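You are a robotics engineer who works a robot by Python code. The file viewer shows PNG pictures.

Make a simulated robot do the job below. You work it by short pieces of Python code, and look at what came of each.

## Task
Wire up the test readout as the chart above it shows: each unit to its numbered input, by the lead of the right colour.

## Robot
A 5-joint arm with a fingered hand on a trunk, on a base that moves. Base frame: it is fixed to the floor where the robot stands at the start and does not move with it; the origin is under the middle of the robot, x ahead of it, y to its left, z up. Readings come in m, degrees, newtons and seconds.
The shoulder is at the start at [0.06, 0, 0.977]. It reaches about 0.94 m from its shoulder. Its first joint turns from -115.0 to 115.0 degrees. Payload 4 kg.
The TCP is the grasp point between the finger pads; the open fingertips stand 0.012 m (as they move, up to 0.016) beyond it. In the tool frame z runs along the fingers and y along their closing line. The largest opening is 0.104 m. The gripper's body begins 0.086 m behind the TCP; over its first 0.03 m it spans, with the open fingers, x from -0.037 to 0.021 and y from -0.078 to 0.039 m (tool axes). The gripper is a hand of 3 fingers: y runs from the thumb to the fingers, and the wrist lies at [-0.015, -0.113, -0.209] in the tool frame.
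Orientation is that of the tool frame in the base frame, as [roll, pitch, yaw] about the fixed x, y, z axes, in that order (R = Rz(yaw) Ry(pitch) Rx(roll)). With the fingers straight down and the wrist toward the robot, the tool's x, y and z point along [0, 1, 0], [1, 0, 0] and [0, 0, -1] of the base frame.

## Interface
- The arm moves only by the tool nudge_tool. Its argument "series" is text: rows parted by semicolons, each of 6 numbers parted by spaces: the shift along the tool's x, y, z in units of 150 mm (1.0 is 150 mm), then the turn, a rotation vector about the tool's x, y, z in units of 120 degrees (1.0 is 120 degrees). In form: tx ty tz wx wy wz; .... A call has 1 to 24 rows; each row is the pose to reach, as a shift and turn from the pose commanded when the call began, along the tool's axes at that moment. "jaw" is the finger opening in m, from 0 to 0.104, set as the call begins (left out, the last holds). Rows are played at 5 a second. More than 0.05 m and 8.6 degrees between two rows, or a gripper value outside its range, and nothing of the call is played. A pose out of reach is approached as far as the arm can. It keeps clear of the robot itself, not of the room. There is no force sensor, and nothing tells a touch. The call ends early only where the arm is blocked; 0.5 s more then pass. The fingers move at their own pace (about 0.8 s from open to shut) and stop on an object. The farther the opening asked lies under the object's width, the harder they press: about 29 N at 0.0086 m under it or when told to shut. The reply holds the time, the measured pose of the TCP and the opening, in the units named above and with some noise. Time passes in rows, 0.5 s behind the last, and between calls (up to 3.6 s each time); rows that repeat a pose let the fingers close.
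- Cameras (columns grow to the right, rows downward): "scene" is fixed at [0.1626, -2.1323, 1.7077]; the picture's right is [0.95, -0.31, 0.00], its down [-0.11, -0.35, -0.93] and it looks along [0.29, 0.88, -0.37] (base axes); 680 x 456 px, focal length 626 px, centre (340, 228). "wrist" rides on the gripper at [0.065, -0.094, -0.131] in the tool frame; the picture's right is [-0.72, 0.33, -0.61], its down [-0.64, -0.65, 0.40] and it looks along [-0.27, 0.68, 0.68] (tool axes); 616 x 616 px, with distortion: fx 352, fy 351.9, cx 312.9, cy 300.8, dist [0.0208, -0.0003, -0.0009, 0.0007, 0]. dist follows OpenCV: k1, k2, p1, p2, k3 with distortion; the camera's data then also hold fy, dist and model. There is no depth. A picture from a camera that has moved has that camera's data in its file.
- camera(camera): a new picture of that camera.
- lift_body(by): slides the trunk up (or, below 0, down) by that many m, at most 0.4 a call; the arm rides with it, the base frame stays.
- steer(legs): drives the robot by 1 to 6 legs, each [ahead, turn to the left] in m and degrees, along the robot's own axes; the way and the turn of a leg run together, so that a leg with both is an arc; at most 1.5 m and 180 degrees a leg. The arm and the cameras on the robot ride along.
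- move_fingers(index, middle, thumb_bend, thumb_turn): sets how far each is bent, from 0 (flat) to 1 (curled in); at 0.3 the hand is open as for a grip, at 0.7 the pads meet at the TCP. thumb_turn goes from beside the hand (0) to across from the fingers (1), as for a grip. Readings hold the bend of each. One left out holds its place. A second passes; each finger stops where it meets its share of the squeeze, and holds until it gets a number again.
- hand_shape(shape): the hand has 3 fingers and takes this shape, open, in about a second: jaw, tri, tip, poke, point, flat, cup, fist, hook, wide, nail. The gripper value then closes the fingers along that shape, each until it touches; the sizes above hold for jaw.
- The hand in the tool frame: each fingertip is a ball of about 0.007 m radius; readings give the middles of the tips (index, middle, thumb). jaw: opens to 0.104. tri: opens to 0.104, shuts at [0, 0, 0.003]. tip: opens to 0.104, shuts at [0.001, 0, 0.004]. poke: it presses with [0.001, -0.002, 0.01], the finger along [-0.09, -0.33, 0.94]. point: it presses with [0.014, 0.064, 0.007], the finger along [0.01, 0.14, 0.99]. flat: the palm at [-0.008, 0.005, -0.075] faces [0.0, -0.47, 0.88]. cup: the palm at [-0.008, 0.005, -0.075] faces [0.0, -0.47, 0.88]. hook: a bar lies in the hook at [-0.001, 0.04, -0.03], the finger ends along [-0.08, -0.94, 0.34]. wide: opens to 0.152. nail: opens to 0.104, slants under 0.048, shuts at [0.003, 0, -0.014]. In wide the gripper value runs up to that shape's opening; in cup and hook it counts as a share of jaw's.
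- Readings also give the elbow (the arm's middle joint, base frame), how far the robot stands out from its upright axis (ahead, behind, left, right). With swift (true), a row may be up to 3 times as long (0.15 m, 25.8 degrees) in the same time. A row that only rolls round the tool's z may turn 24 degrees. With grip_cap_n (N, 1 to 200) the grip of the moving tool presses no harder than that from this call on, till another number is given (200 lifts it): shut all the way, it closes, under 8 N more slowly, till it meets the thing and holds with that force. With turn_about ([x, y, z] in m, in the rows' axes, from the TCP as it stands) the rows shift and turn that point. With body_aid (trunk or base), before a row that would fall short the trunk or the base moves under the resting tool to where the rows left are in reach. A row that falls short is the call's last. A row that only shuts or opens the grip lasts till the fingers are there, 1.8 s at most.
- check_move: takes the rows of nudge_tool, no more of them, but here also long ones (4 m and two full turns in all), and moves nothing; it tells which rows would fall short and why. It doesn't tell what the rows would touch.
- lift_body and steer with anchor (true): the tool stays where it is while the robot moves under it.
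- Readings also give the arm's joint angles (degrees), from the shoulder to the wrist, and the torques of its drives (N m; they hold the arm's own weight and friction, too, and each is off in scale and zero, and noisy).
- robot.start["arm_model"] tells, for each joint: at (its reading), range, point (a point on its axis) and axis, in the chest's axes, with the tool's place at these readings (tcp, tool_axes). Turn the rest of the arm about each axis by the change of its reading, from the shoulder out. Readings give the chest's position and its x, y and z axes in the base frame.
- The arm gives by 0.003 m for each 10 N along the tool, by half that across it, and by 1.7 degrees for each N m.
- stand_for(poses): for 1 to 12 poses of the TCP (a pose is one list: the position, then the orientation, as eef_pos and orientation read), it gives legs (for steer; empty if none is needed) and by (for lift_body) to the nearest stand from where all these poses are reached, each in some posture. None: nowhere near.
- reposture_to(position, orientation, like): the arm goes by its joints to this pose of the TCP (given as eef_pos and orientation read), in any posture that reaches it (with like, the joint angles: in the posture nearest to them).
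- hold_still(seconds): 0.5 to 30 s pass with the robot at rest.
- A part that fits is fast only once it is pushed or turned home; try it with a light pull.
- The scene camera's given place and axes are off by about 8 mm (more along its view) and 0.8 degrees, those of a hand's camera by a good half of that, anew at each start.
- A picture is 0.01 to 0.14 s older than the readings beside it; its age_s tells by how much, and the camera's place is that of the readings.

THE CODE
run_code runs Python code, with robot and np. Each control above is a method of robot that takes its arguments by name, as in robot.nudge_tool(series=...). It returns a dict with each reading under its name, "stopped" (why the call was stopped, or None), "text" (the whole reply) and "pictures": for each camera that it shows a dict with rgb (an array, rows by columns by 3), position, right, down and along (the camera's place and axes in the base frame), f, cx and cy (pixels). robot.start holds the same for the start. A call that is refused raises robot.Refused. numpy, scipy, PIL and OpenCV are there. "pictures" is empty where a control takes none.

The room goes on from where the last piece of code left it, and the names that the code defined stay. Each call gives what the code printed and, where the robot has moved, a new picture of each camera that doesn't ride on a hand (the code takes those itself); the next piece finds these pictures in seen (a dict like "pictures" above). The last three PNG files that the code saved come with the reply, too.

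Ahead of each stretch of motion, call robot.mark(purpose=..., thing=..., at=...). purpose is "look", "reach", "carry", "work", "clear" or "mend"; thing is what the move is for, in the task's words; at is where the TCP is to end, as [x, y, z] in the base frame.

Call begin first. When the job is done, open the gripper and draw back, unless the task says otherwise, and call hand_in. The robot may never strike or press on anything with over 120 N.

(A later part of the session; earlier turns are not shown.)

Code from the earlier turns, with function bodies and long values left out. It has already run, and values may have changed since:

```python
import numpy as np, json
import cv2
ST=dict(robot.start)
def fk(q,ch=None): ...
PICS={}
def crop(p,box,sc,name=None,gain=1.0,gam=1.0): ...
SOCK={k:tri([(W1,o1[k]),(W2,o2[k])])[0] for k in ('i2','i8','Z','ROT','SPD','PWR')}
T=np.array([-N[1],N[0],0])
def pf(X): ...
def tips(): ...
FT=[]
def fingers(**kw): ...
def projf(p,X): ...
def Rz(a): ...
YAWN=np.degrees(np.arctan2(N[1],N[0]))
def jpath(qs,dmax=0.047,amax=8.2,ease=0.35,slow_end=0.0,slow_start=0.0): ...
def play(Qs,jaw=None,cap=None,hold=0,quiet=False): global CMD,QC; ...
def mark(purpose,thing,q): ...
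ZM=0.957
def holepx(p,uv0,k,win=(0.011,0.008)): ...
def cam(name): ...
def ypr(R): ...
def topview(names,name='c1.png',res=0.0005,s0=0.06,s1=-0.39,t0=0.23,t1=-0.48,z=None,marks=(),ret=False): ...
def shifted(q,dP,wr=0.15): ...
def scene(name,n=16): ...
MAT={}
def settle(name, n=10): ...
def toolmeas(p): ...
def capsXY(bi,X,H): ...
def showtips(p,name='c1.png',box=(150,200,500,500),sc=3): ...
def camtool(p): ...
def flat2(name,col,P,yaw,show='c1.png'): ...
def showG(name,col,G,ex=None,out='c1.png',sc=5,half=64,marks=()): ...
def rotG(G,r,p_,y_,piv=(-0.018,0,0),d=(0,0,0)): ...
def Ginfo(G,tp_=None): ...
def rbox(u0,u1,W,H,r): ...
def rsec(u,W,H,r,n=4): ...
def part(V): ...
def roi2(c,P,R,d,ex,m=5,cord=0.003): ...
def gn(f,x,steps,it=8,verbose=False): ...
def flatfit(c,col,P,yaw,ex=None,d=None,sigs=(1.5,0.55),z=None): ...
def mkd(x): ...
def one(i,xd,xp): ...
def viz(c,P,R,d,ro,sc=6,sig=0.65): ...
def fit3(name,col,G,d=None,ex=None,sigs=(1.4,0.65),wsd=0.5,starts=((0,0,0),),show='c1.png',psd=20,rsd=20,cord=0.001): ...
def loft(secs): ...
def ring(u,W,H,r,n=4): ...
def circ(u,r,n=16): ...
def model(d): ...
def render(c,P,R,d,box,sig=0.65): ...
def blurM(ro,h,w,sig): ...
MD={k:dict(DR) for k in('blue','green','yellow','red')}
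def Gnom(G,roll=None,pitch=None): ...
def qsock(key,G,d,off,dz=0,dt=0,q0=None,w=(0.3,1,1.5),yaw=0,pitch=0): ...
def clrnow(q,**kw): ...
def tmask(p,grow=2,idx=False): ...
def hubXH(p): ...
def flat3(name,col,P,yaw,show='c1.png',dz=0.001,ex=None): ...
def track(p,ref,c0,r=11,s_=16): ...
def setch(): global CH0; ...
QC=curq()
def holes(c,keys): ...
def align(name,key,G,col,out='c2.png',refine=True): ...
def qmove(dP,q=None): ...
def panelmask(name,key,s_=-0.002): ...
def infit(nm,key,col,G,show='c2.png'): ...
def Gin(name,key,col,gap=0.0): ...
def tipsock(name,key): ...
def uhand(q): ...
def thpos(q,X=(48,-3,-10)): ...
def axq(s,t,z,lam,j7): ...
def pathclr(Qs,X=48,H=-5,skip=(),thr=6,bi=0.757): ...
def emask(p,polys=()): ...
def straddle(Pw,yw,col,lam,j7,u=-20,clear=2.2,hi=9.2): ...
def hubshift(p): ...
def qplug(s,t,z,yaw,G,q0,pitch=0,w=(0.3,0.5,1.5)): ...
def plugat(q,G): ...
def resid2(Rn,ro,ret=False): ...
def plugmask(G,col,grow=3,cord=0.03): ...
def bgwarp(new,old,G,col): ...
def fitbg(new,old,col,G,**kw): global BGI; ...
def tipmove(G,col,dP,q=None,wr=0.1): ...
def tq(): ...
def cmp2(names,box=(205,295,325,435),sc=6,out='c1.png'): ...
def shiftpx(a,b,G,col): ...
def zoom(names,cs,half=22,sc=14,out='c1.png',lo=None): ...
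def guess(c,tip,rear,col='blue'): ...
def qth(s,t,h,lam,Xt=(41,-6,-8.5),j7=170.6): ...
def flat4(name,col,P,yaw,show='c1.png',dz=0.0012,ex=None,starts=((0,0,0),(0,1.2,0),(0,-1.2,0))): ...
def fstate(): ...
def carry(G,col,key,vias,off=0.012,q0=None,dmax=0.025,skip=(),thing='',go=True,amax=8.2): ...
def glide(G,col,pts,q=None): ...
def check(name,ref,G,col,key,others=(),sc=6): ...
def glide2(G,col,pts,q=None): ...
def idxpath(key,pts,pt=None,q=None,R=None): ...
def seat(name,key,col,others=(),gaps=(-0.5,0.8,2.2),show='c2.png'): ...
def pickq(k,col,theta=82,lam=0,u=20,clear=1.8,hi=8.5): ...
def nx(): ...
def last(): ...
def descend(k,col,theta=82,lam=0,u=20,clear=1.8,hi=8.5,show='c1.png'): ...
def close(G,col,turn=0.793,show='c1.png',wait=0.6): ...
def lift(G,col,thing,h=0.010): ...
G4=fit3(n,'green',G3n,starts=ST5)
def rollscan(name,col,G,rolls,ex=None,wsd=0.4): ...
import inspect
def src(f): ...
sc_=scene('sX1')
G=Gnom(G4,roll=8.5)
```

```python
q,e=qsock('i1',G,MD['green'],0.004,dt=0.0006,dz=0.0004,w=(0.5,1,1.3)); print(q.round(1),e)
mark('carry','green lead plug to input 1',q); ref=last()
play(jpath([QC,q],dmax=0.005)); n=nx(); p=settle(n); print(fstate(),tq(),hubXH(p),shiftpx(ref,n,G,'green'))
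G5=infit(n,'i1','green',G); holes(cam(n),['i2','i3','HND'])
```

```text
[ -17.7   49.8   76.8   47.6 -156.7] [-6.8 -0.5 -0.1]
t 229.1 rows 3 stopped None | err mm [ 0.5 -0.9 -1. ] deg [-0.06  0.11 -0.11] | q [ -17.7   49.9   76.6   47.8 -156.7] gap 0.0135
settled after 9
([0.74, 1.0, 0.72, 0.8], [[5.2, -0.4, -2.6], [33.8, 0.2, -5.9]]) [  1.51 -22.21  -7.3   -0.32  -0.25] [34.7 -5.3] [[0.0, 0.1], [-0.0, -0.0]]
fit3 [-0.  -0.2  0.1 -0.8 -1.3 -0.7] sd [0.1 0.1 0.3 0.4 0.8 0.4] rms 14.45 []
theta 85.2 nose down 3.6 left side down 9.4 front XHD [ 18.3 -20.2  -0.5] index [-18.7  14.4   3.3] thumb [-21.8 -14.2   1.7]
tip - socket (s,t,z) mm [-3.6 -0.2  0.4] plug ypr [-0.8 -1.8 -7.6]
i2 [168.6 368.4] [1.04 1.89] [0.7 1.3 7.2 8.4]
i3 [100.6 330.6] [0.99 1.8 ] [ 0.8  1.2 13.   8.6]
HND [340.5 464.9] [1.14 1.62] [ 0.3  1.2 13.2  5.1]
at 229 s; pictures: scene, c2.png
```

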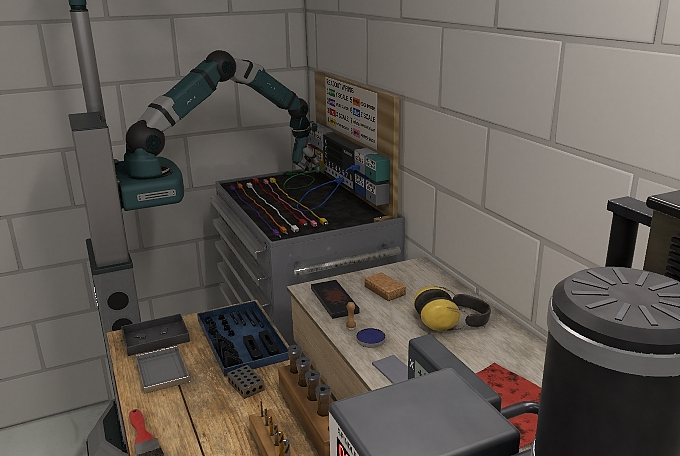

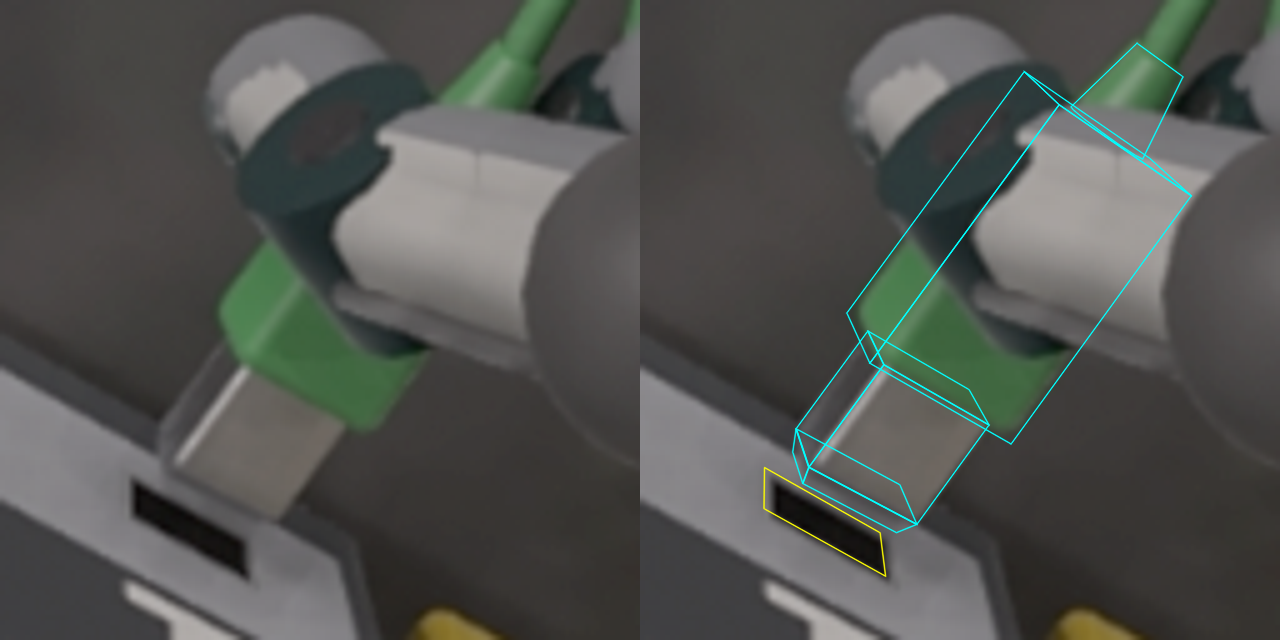

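```python
G=G5; ref=last(); Qs=glide(G,'green',[(1.5,0.8,0.6),(3.2,0.9,0.7),(4.6,0.9,0.7),(5.8,0.9,0.7),(6.8,0.9,0.7)])
mark('work','green lead plug into input 1',Qs[-1]); play(Qs); check(nx(),ref,G,'green','i1',['i2','i3'])
```

```text
t 230.3 rows 5 stopped None | err mm [-0.1 -0.5 -0.8] deg [-0.09  0.3  -0.2 ] | q [ -17.6   51.    74.5   49.  -156.7] gap 0.0136
tq [  1.14 -24.    -7.34  -0.74  -0.24] hub [34.8 -4.7] slip [[-0.8, 0.1], [-0.9, -0.5]] ([0.74, 1.0, 0.73, 0.8], [[5.2, -0.4, -2.6], [35.4, 1.3, -5.3]])
tip-socket without slip [2.5 1.  0.6]
i2 [174.6 355.5] [1.22 0.8 ] [0.6 0.1 7.3 8.4]
i3 [106.8 316.9] [1.38 0.6 ] [ 0.5 -0.2 13.1  8.6]
at 230 s; pictures: scene, c1.png
```

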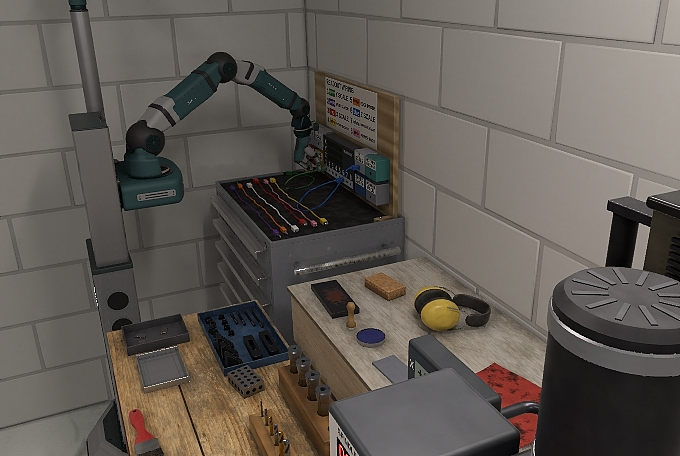

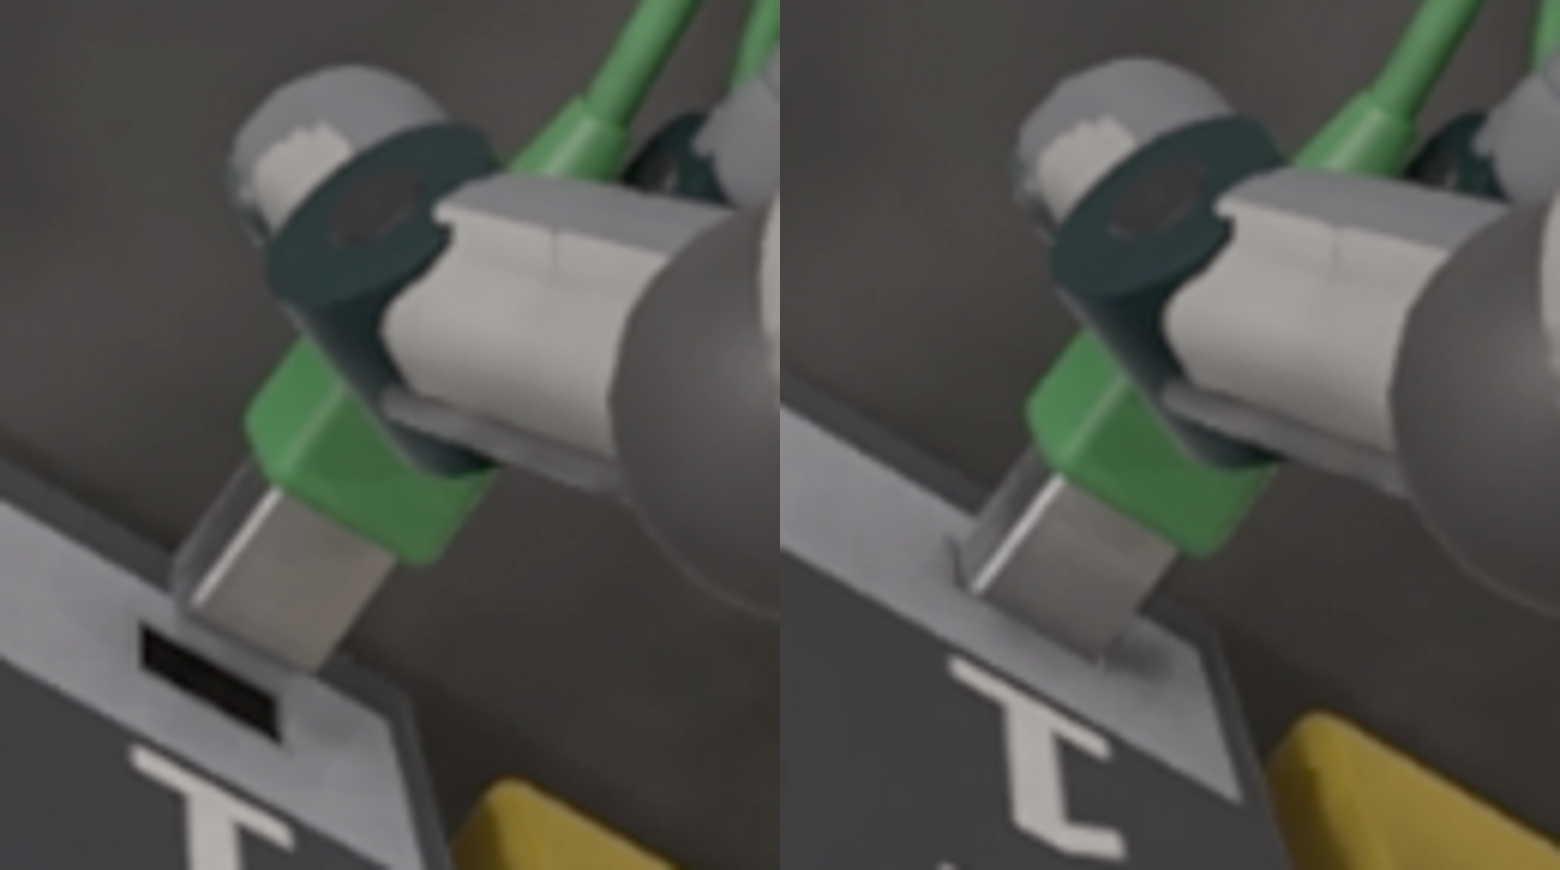

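```python
n=last(); c=cam(n); uv=projf(c,SOCK['i1'])[0]; zoom([ref,n],[uv+[4,0]]*2,half=28,sc=13)
G6=infit(n,'i1','green',G)
```

```text
fit3 [-0.7 -0.1 -0.1 -1.9 -0.4 -0.7] sd [0.1 0.2 0.3 0.7 1.  0.5] rms 16.12 []
theta 85.9 nose down 3.1 left side down 11.3 front XHD [ 18.8 -19.4  -0.6] index [-18.1  14.4   3.9] thumb [-22.1 -15.5   0.5]
tip - socket (s,t,z) mm [1.8 0.5 0.8] plug ypr [-1.6 -2.1 -9.5]
at 230 s; pictures: c1.png, c2.png
```

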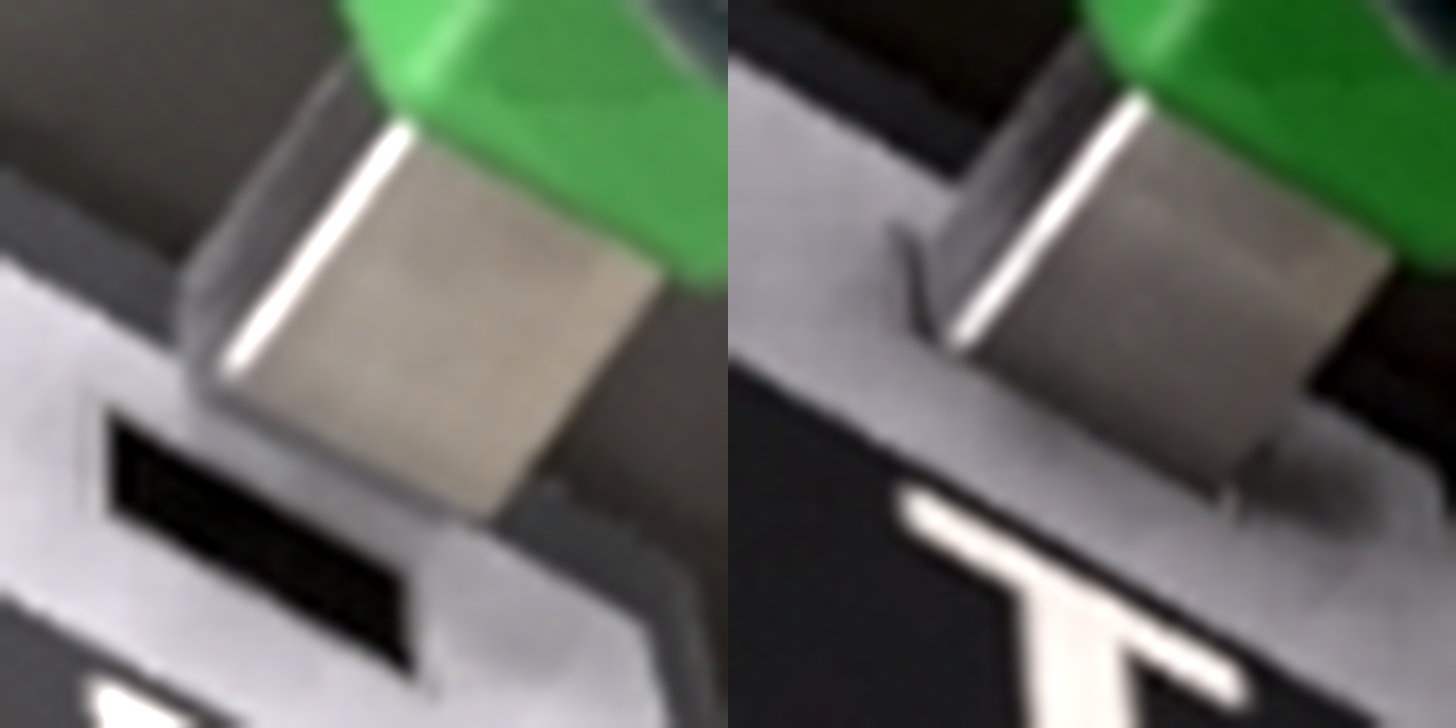

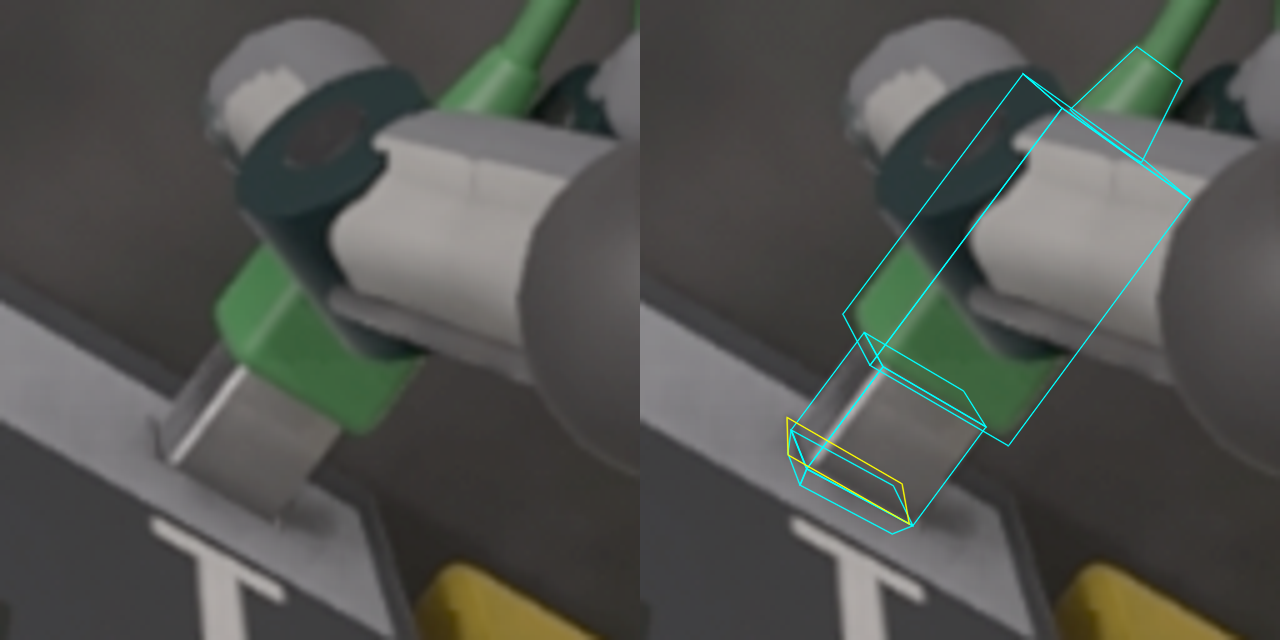

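```python
G=G6; ref=last(); fingers(thumb_turn=0.84); check(nx(),ref,G,'green','i1',['i2','i3']); G7=infit(last(),'i1','green',G)
```

```text
bend [0.73, 1.0, 0.73, 0.87] stopped None gap 0.0098 
 tips tool [[3.9, 0.2, -1.2], [-10.1, -7.4, -57.3], [29.3, -1.3, -4.0]] 
 XHD [[3.9, 0.9, -0.8], [-10.1, 28.6, -50.2], [29.3, 1.4, -4.0]]
settled after 2
tq [ -0.78 -23.41  -7.69  -0.97  -0.38] hub [27.5 -5. ] slip [[-0.9, 3.1], [-1.1, 2.8]] ([0.73, 1.0, 0.73, 0.87], [[3.9, 0.9, -0.8], [29.3, 1.4, -4.0]])
tip-socket without slip [ 1.1 -0.9  0.8]
i2 [176.4 358.6] [1.94 0.06] [ 0.8 -1.2  7.2  8.4]
i3 [108.8 320.6] [ 2.3  -0.03] [ 0.6 -1.4 13.2  8.6]
fit3 [-1.   2.8  0.2 -3.5 -0.9 -2.8] sd [0.1 0.2 0.3 0.5 0.8 0.4] rms 16.20 []
theta 88.4 nose down 1.7 left side down 15.0 front XHD [ 16.9 -18.3  -0.7] index [-18.8  13.2   3.1] thumb [-20.1 -12.1  -0.5]
tip - socket (s,t,z) mm [0.  0.5 1.2] plug ypr [ -4.4  -3.5 -12.9]
at 231 s; pictures: scene, c1.png, c2.png
```

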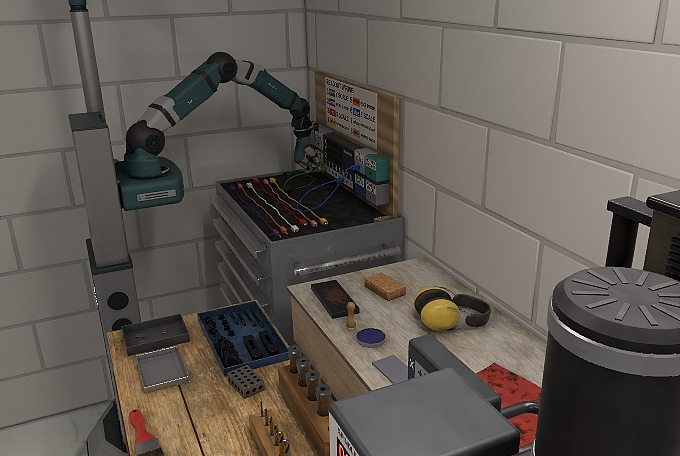

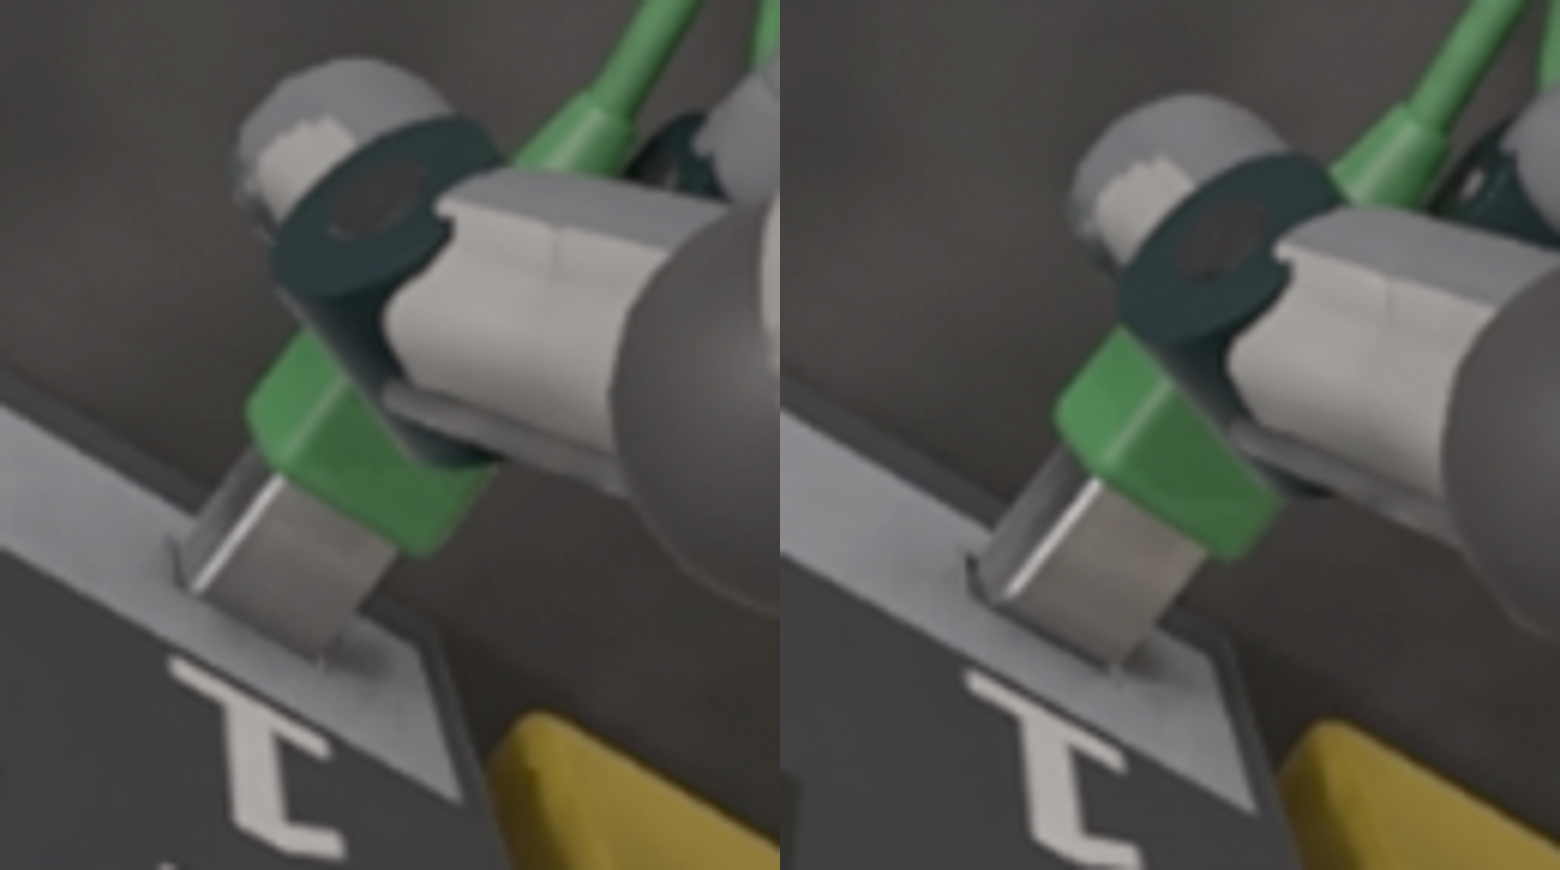

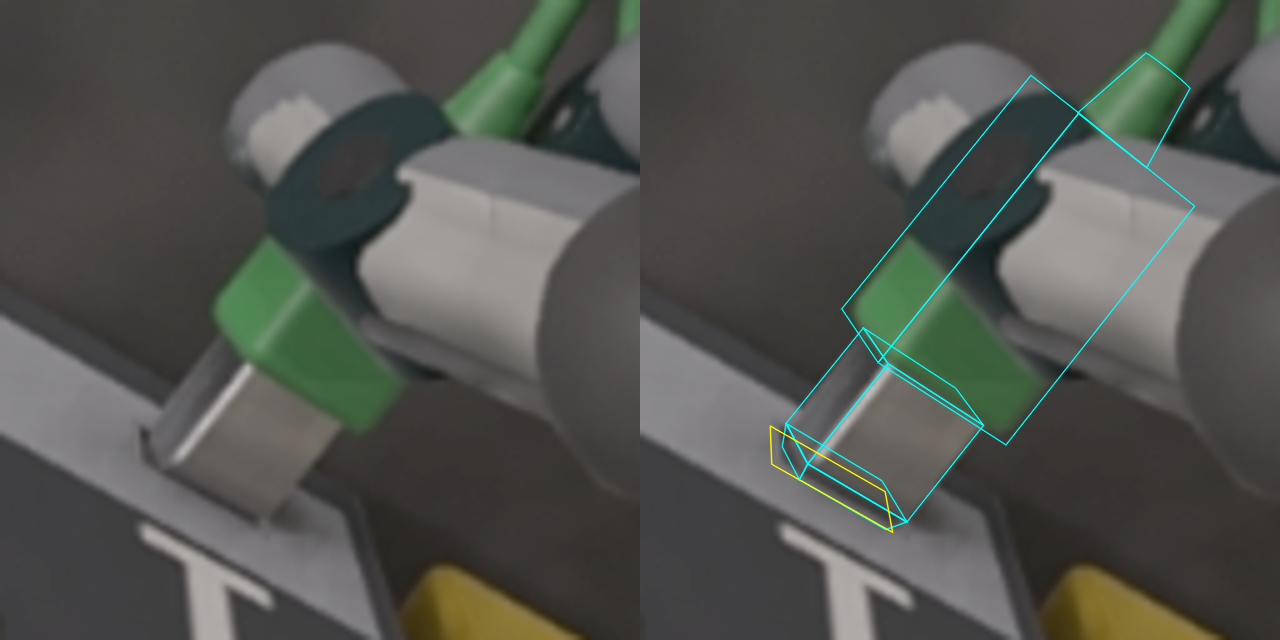

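```python
n=last(); c=cam(n); uv=projf(c,SOCK['i1'])[0]; zoom([ref,n],[uv+[8,-6]]*2,half=32,sc=12)
ex=tmask(PICS[n],1); S=SOCK['i1']
Q=np.array([S+a*T+[0,0,b] for a,b in((-.04,-.024),(.04,-.024),(.04,.06),(-.04,.06))]); M=np.zeros((616,616),np.uint8); cv2.fillPoly(M,[np.round(projf(c,Q)).astype(np.int32)],1)
o=rollscan(n,'green',G7,[6,8,10,12,14,16,18,20],ex=ex|M)
print(ST['text'] if 'text' in ST else ST)
```

```text
6 81906 [ 0.2  0.3 -0.1 -3.3  0.6]
8 60439 [ 0.2  0.1 -0.1 -4.7 -0.1]
10 44416 [ 0.1  0.   0.  -2.1  0.2]
12 24001 [ 0.1  0.1 -0.1 -1.7 -0.2]
14 9436 [ 0.   0.1 -0.2 -0.7 -0.2]
16 5872 [ 0.   0.1 -0.1 -0.2 -0.3]
18 13401 [-0.   0.  -0.  -0.1 -0. ]
20 0 [ 0.   0.   0.  -0.9 -0.3]
time_s: 231.3
eef_pos: [0.7688, 0.0693, 1.0288]
orientation: [-137.9, 2.1, -89.6]
finger_gap: 0.0098
shape: fingers
bend: [0.73, 1.0, 0.73, 0.87]
fingertips: [[0.0039, 0.0002, -0.0012], [-0.0101, -0.0074, -0.0573], [0.0293, -0.0013, -0.004]]
joint angles: [-17.5, 50.9, 0.0, 74.6, 0.0, 48.9, -156.6]
joint torques: [-0.78, -23.41, -1.18, -7.69, -0.11, -0.97, -0.38]
elbow: [0.429, -0.0509, 1.4368]
trunk travel left (down, up): [-0.764, 0.226]
robot x, y, heading: [0.1105, -0.1699, 6.6]
stands out: [0.694, 0.286, 0.326, 0.326]
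chest position: [0.1073, -0.1735, 1.2512]
chest axes: [[0.9941, 0.1088, 0.0003], [-0.1088, 0.9941, 0.0003], [-0.0003, -0.0003, 1.0]]
at 231 s; pictures: c1.png
```

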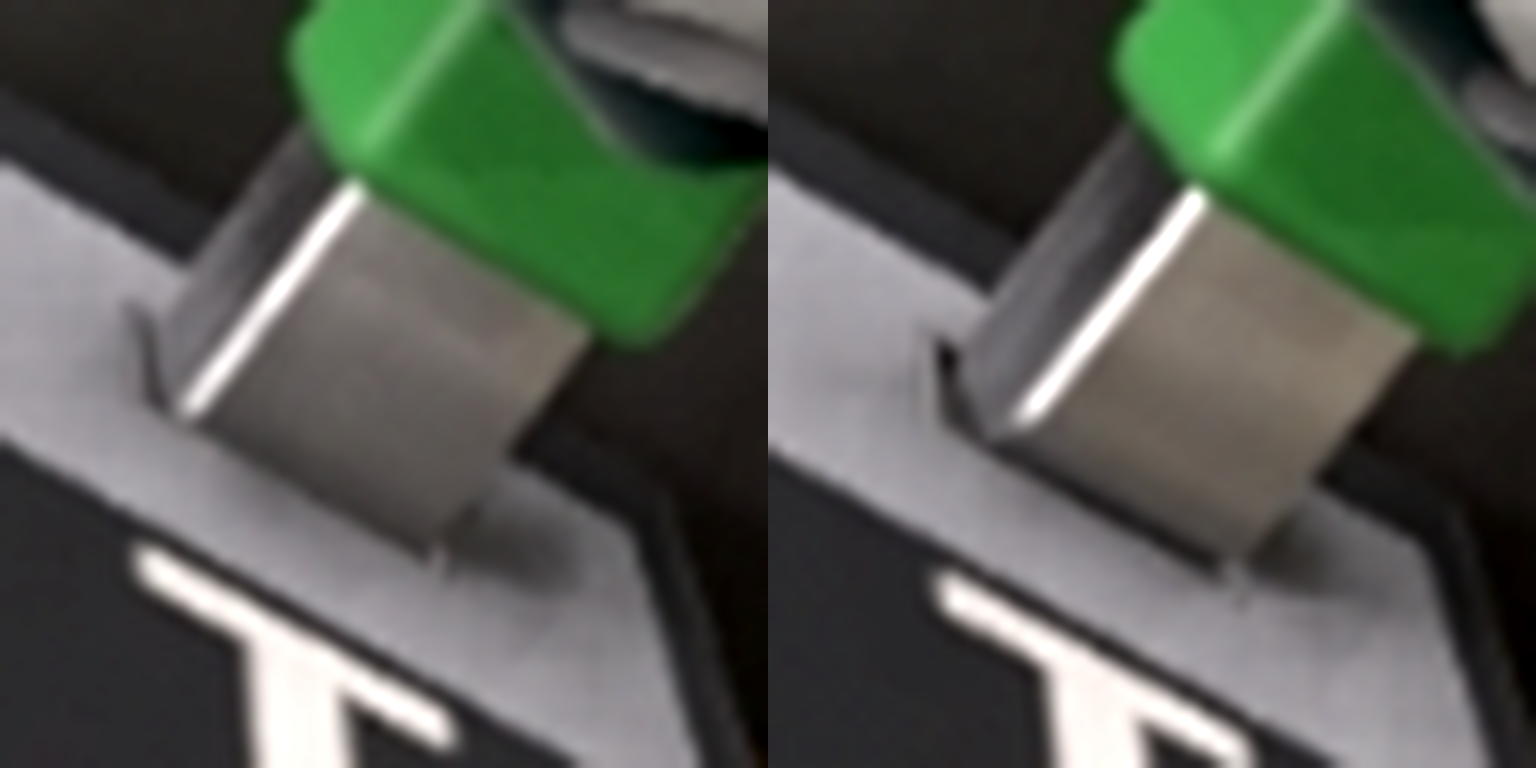

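```python
G=G7; ref=last(); Qs=glide2(G,'green',[(0.6,-0.5,-0.2,1.5),(1.4,-0.9,-0.4,2.5),(2.2,-1.0,-0.5,3),(3.0,-1.0,-0.5,3)])
mark('work','green lead plug into input 1',Qs[-1]); play(Qs); check(nx(),ref,G,'green','i1',['i2','i3']); G8=infit(last(),'i1','green',G)
```

```text
t 232.3 rows 4 stopped None | err mm [-2.1 -0.7 -0.8] deg [-0.08  0.26 -0.23] | q [ -17.2   50.8   75.1   48.6 -160. ] gap 0.0097
settled after 3
tq [ -0.6  -23.52  -9.61  -1.55  -0.5 ] hub [26.7 -3.8] slip [[-0.4, -0.3], [-0.5, 0.6]] ([0.73, 1.0, 0.8, 0.87], [[3.9, 0.9, -0.8], [29.3, 1.4, -4.0]])
tip-socket without slip [1.2 0.3 0.9]
i2 [180.8 353.7] [2.05 1.1 ] [ 1.  -0.3  7.2  8.4]
i3 [116.2 312. ] [2.4  1.12] [ 0.9 -0.5 13.1  8.5]
fit3 [-0.4  0.2 -0.3 -1.7 -2.2  0.1] sd [0.1 0.2 0.3 0.6 0.7 0.4] rms 15.64 []
theta 87.8 nose down -0.4 left side down 16.7 front XHD [ 16.6 -17.9  -1.1] index [-18.3  12.9   3.8] thumb [-19.7 -12.3  -0.5]
tip - socket (s,t,z) mm [0.8 0.8 1.7] plug ypr [ -0.6  -5.7 -15. ]
at 232 s; pictures: scene, c1.png, c2.png
```

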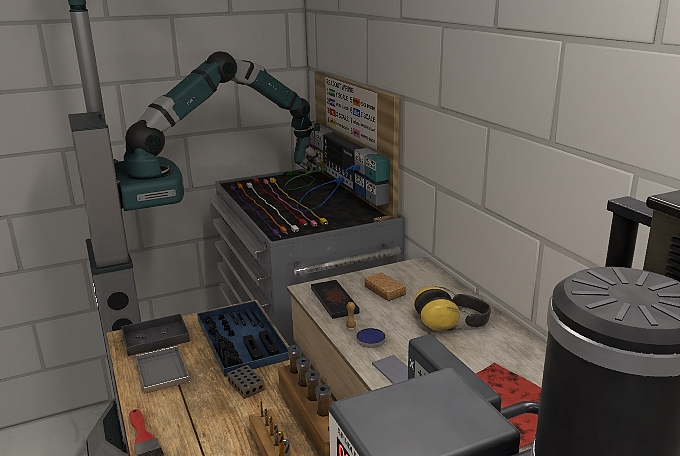

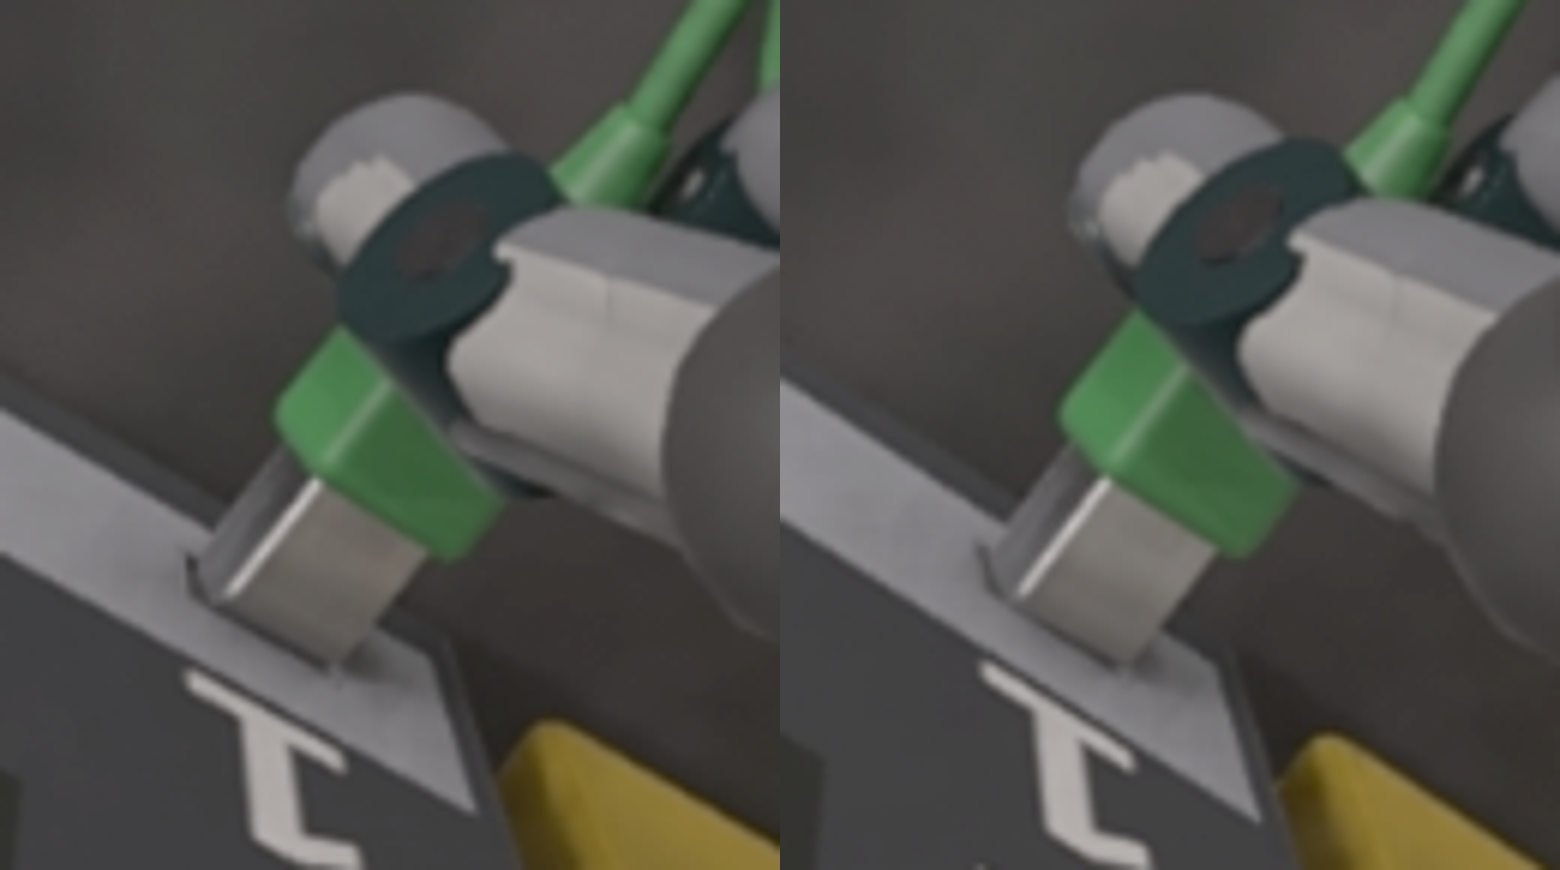

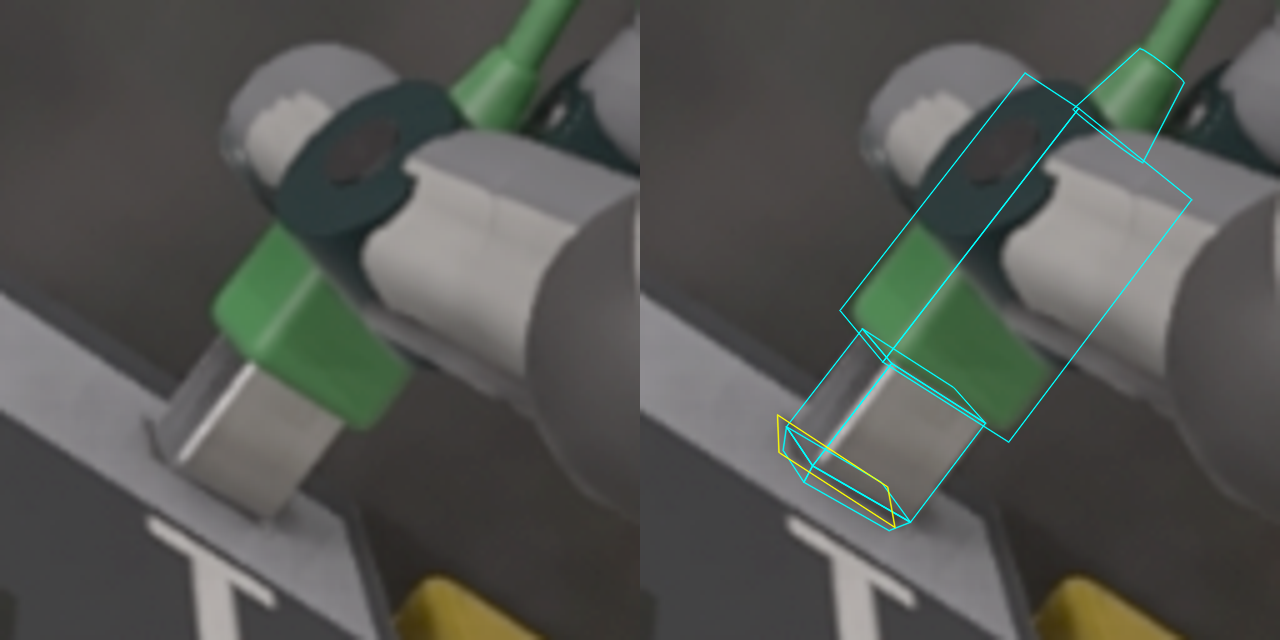

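```python
G=Gnom(G8,roll=17,pitch=1.5)
for s_ in (-0.05,-0.06,-0.07,-0.08):
    q,e=qplug(s_,-0.035,ZM+0.009,0,G,QC); P,R=fk(q); print(s_,q.round(1),e,'idx h',((P+R@tips()[0])[2]-ZM).round(4),'thumb h',((P+R@tips()[2])[2]-ZM).round(4),pathclr([q],48,-8,thr=25))
topview([last()],'c1.png',res=0.0005,s0=0.02,s1=-0.32,t0=0.23,t1=-0.25,z=ZM+0.003)
```

```text
-0.05 [ -18.2   52.5   83.2   40.9 -160.3] [-15.9  -1.8  -0.1] idx h 0.0086 thumb h 0.0112 [(6.4, 'idx1', 'mat', 0), (6.8, 'idx2', 'mat', 0), (10.0, 'th1', 'mat', 0), (11.4, 'mid3', 'mat', 0), (12.2, 'mid2', 'mat', 0), (12.4, 'idx3', 'mat', 0)]
-0.06 [ -18.5   51.2   85.9   39.5 -160. ] [-15.9  -1.9  -0.1] idx h 0.0086 thumb h 0.0111 [(6.4, 'idx1', 'mat', 0), (6.8, 'idx2', 'mat', 0), (10.0, 'th1', 'mat', 0), (11.3, 'mid3', 'mat', 0), (12.1, 'mid2', 'mat', 0), (12.3, 'idx3', 'mat', 0)]
-0.07 [ -18.8   49.9   88.5   38.1 -159.7] [-15.9  -1.9  -0.1] idx h 0.0086 thumb h 0.0111 [(6.4, 'idx1', 'mat', 0), (6.8, 'idx2', 'mat', 0), (9.9, 'th1', 'mat', 0), (11.3, 'mid3', 'mat', 0), (12.1, 'mid2', 'mat', 0), (12.3, 'idx3', 'mat', 0)]
-0.08 [ -19.2   48.7   91.    36.8 -159.3] [-15.9  -1.9  -0.1] idx h 0.0085 thumb h 0.0111 [(6.4, 'idx1', 'mat', 0), (6.8, 'idx2', 'mat', 0), (9.9, 'th1', 'mat', 0), (11.3, 'mid3', 'mat', 0), (12.1, 'mid2', 'mat', 0), (12.3, 'idx3', 'mat', 0)]
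at 232 s; pictures: c1.png
```

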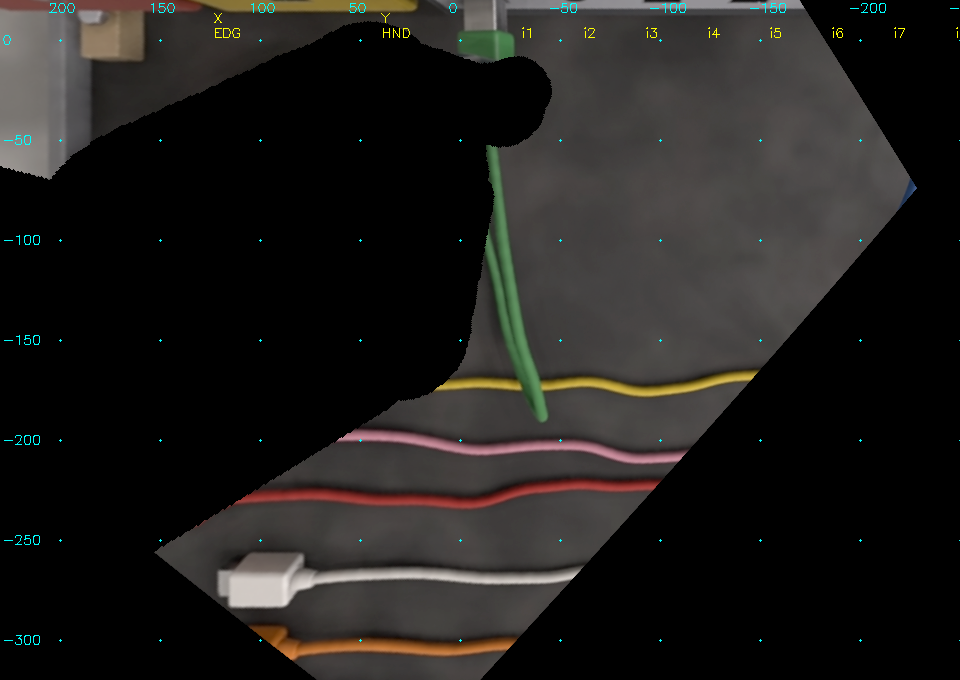

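```python
qa=glide(G,'green',[(-16,0,0)])[0]; qb,_=qplug(-0.05,-0.06,ZM+0.045,-3,G,qa); qc,e=qplug(-0.06,-0.08,ZM+0.0095,-6,G,qb); print(qc.round(1),e)
Qs=jpath([QC,qa,qb,shifted(qc,[0,0,0.012]),qc],dmax=0.022,slow_start=0.005,slow_end=0.004); print(len(Qs),pathclr(Qs,30,0,thr=6))
mark('mend','green lead plug, set down to grip it level',qc); ref=last(); play(Qs); n=nx(); p=settle(n); print(tq(),fstate(),hubXH(p),shiftpx(ref,n,G,'green'))
crop(p,(0,0,616,616),1.6,'c1.png',gam=0.7)
```

```text
[ -14.5   50.    88.2   38.1 -158. ] [-15.7  -2.1  -0.1]
8 [(-1.3, 'th1', 'mat', 7)]
t 234.2 rows 8 stopped None | err mm [-0.7 -0.3 -1.4] deg [-0.18  0.38  0.15] | q [ -14.5   50.2   87.9   38.7 -158.1] gap 0.0125
settled after 3
[  1.25 -22.58  -6.06  -0.38  -0.22] ([0.76, 1.0, 0.72, 0.86], [[4.8, -2.2, -9.3], [32.4, 0.0, -4.9]]) [30.1 -5.8] [[2.5, 1.6], [3.8, -0.6]]
at 234 s; pictures: scene, c1.png
```

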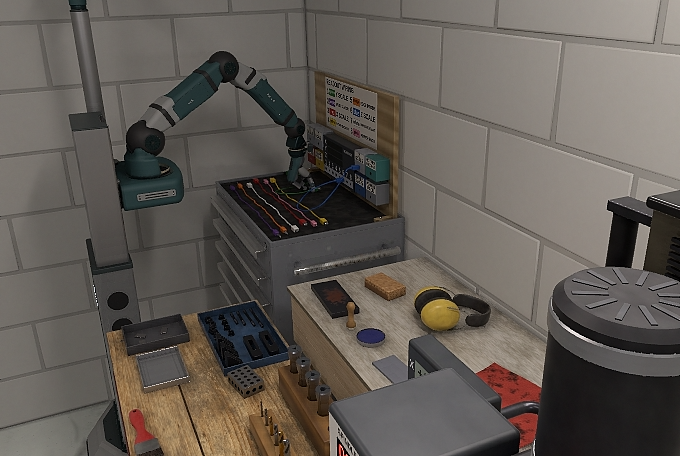

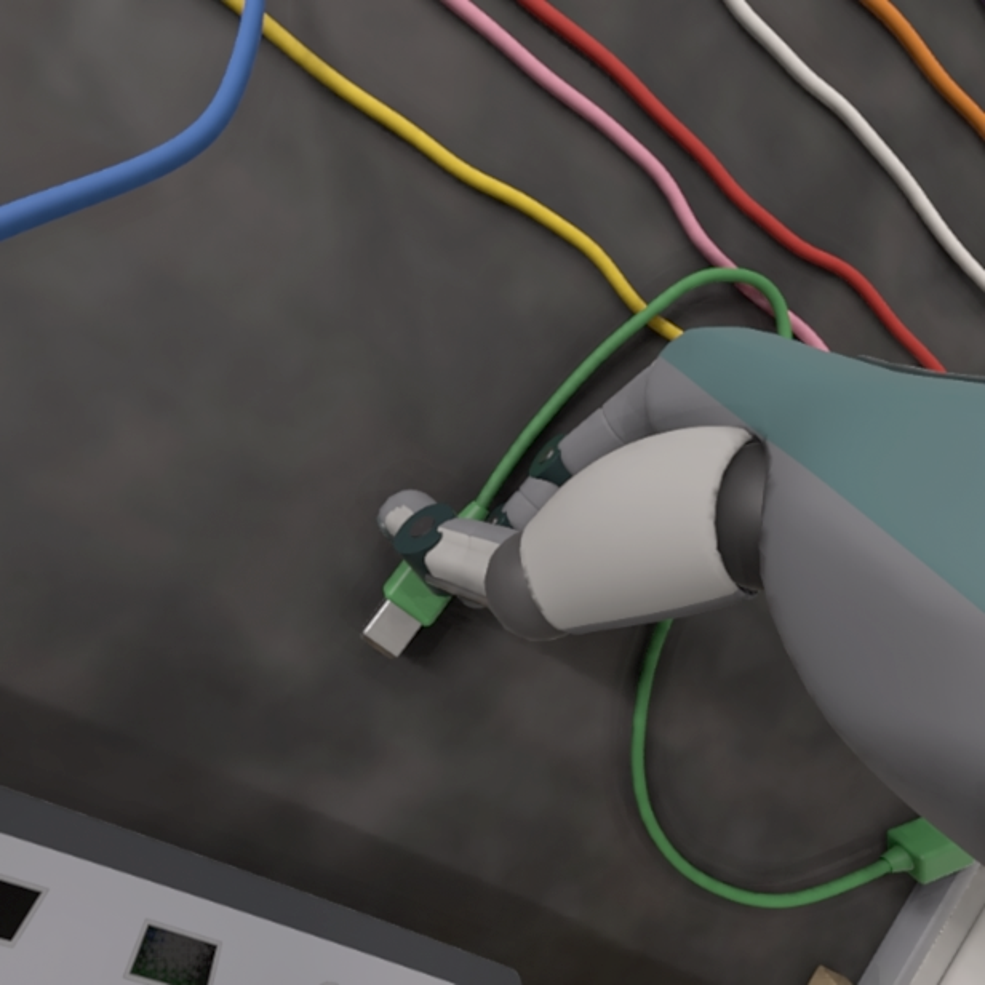

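```python
cmp2([ref,n],out='c2.png',box=(195,290,325,435),sc=6)
G9=fit3(n,'green',rotG(G,0,0,0,d=(3,0.5,0)),starts=((0,0,0),(10,0,0),(20,0,0),(-8,0,0)),wsd=1.5)
Pt,Rt=toolmeas(PICS[n]); print(pf(Pt+Rt@G9[0]).round(4),(Pt+Rt@G9[0])[2]-ZM,ypr(Rz(YAWN).T@Rt@G9[1]),[((Pt+Rt@t)[2]-ZM).round(4) for t in tips()])
print(FT[-12:])
```

```text
fit3 [ 0.7 -0.   1.5 22.6 -4.5 -1.1] sd [0.1 0.1 0.2 0.4 0.5 0.3] rms 12.39 [(np.float64(12.43), [22.5, -1.8, 0.4]), (np.float64(12.62), [16.9, -6.1, -1.9]), (np.float64(12.72), [17.9, -8.7, -3.3])]
theta 88.0 nose down -3.2 left side down -5.6 front XHD [ 15.7 -21.6  -3.2] index [-18.7  12.2   6. ] thumb [-22.1 -15.6   4.5]
[-0.0565 -0.079   0.9706] 0.010729973054671493 [-5.5 -6.2  6.7] [np.float64(0.016), np.float64(0.0557), np.float64(0.0109)]
[([0.78, 1.0, 0.67, 0.82], array([[ 0.0042, -0.0097, -0.0101],
       [-0.0101, -0.0074, -0.0573],
       [ 0.0327, -0.0089, -0.0016]])), ([0.75, 1.0, 0.7, 0.72], array([[ 0.0051, -0.0043, -0.0035],
       [-0.0101, -0.0074, -0.0573],
       [ 0.0423, -0.01  , -0.0026]])), ([0.76, 1.0, 0.67, 0.81], array([[ 0.0054, -0.0065, -0.0057],
       [-0.0101, -0.0074, -0.0573],
       [ 0.0329, -0.0108, -0.0011]])), ([0.75, 1.0, 0.72, 0.84], array([[ 0.0046, -0.0038, -0.003 ],
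       [-0.0101, -0.0074, -0.0573],
       [ 0.032 , -0.0046, -0.0018]])), ([0.75, 1.0, 0.69, 0.57], array([[ 0.0041, -0.0026, -0.0032],
       [-0.0101, -0.0074, -0.0573],
       [ 0.0616, -0.0111, -0.0118]])), ([0.75, 1.0, 0.72, 0.81], array([[ 0.0052, -0.004 , -0.0033],
       [-0.0101, -0.0074, -0.0573],
       [ 0.031 , -0.0089, -0.0001]])), ([0.75, 1.0, 0.68, 0.8], array([[ 0.0046, -0.0034, -0.0029],
       [-0.0101, -0.0074, -0.0573],
       [ 0.0352, -0.0206,  0.0009]])), ([0.75, 1.0, 0.78, 0.76], array([[ 0.0055, -0.0038, -0.0033],
       [-0.0101, -0.0074, -0.0573],
       [ 0.04  , -0.0043, -0.0036]])), ([0.74, 1.0, 0.78, 0.73], array([[ 0.005 , -0.001 , -0.0014],
       [-0.0101, -0.0074, -0.0573],
       [ 0.0436, -0.003 , -0.0054]])), ([0.74, 1.0, 0.78, 0.73], array([[ 0.005 , -0.0024, -0.0021],
       [-0.0101, -0.0074, -0.0573],
       [ 0.0436, -0.003 , -0.0054]])), ([0.74, 1.0, 0.65, 0.8], array([[ 0.0063, -0.0021, -0.0015],
       [-0.0101, -0.0074, -0.0573],
       [ 0.0339, -0.0063, -0.0028]])), ([0.73, 1.0, 0.73, 0.87], array([[ 0.0039,  0.0002, -0.0012],
       [-0.0101, -0.0074, -0.0573],
       [ 0.0293, -0.0013, -0.004 ]]))]
at 234 s; pictures: c2.png, c1.png
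```

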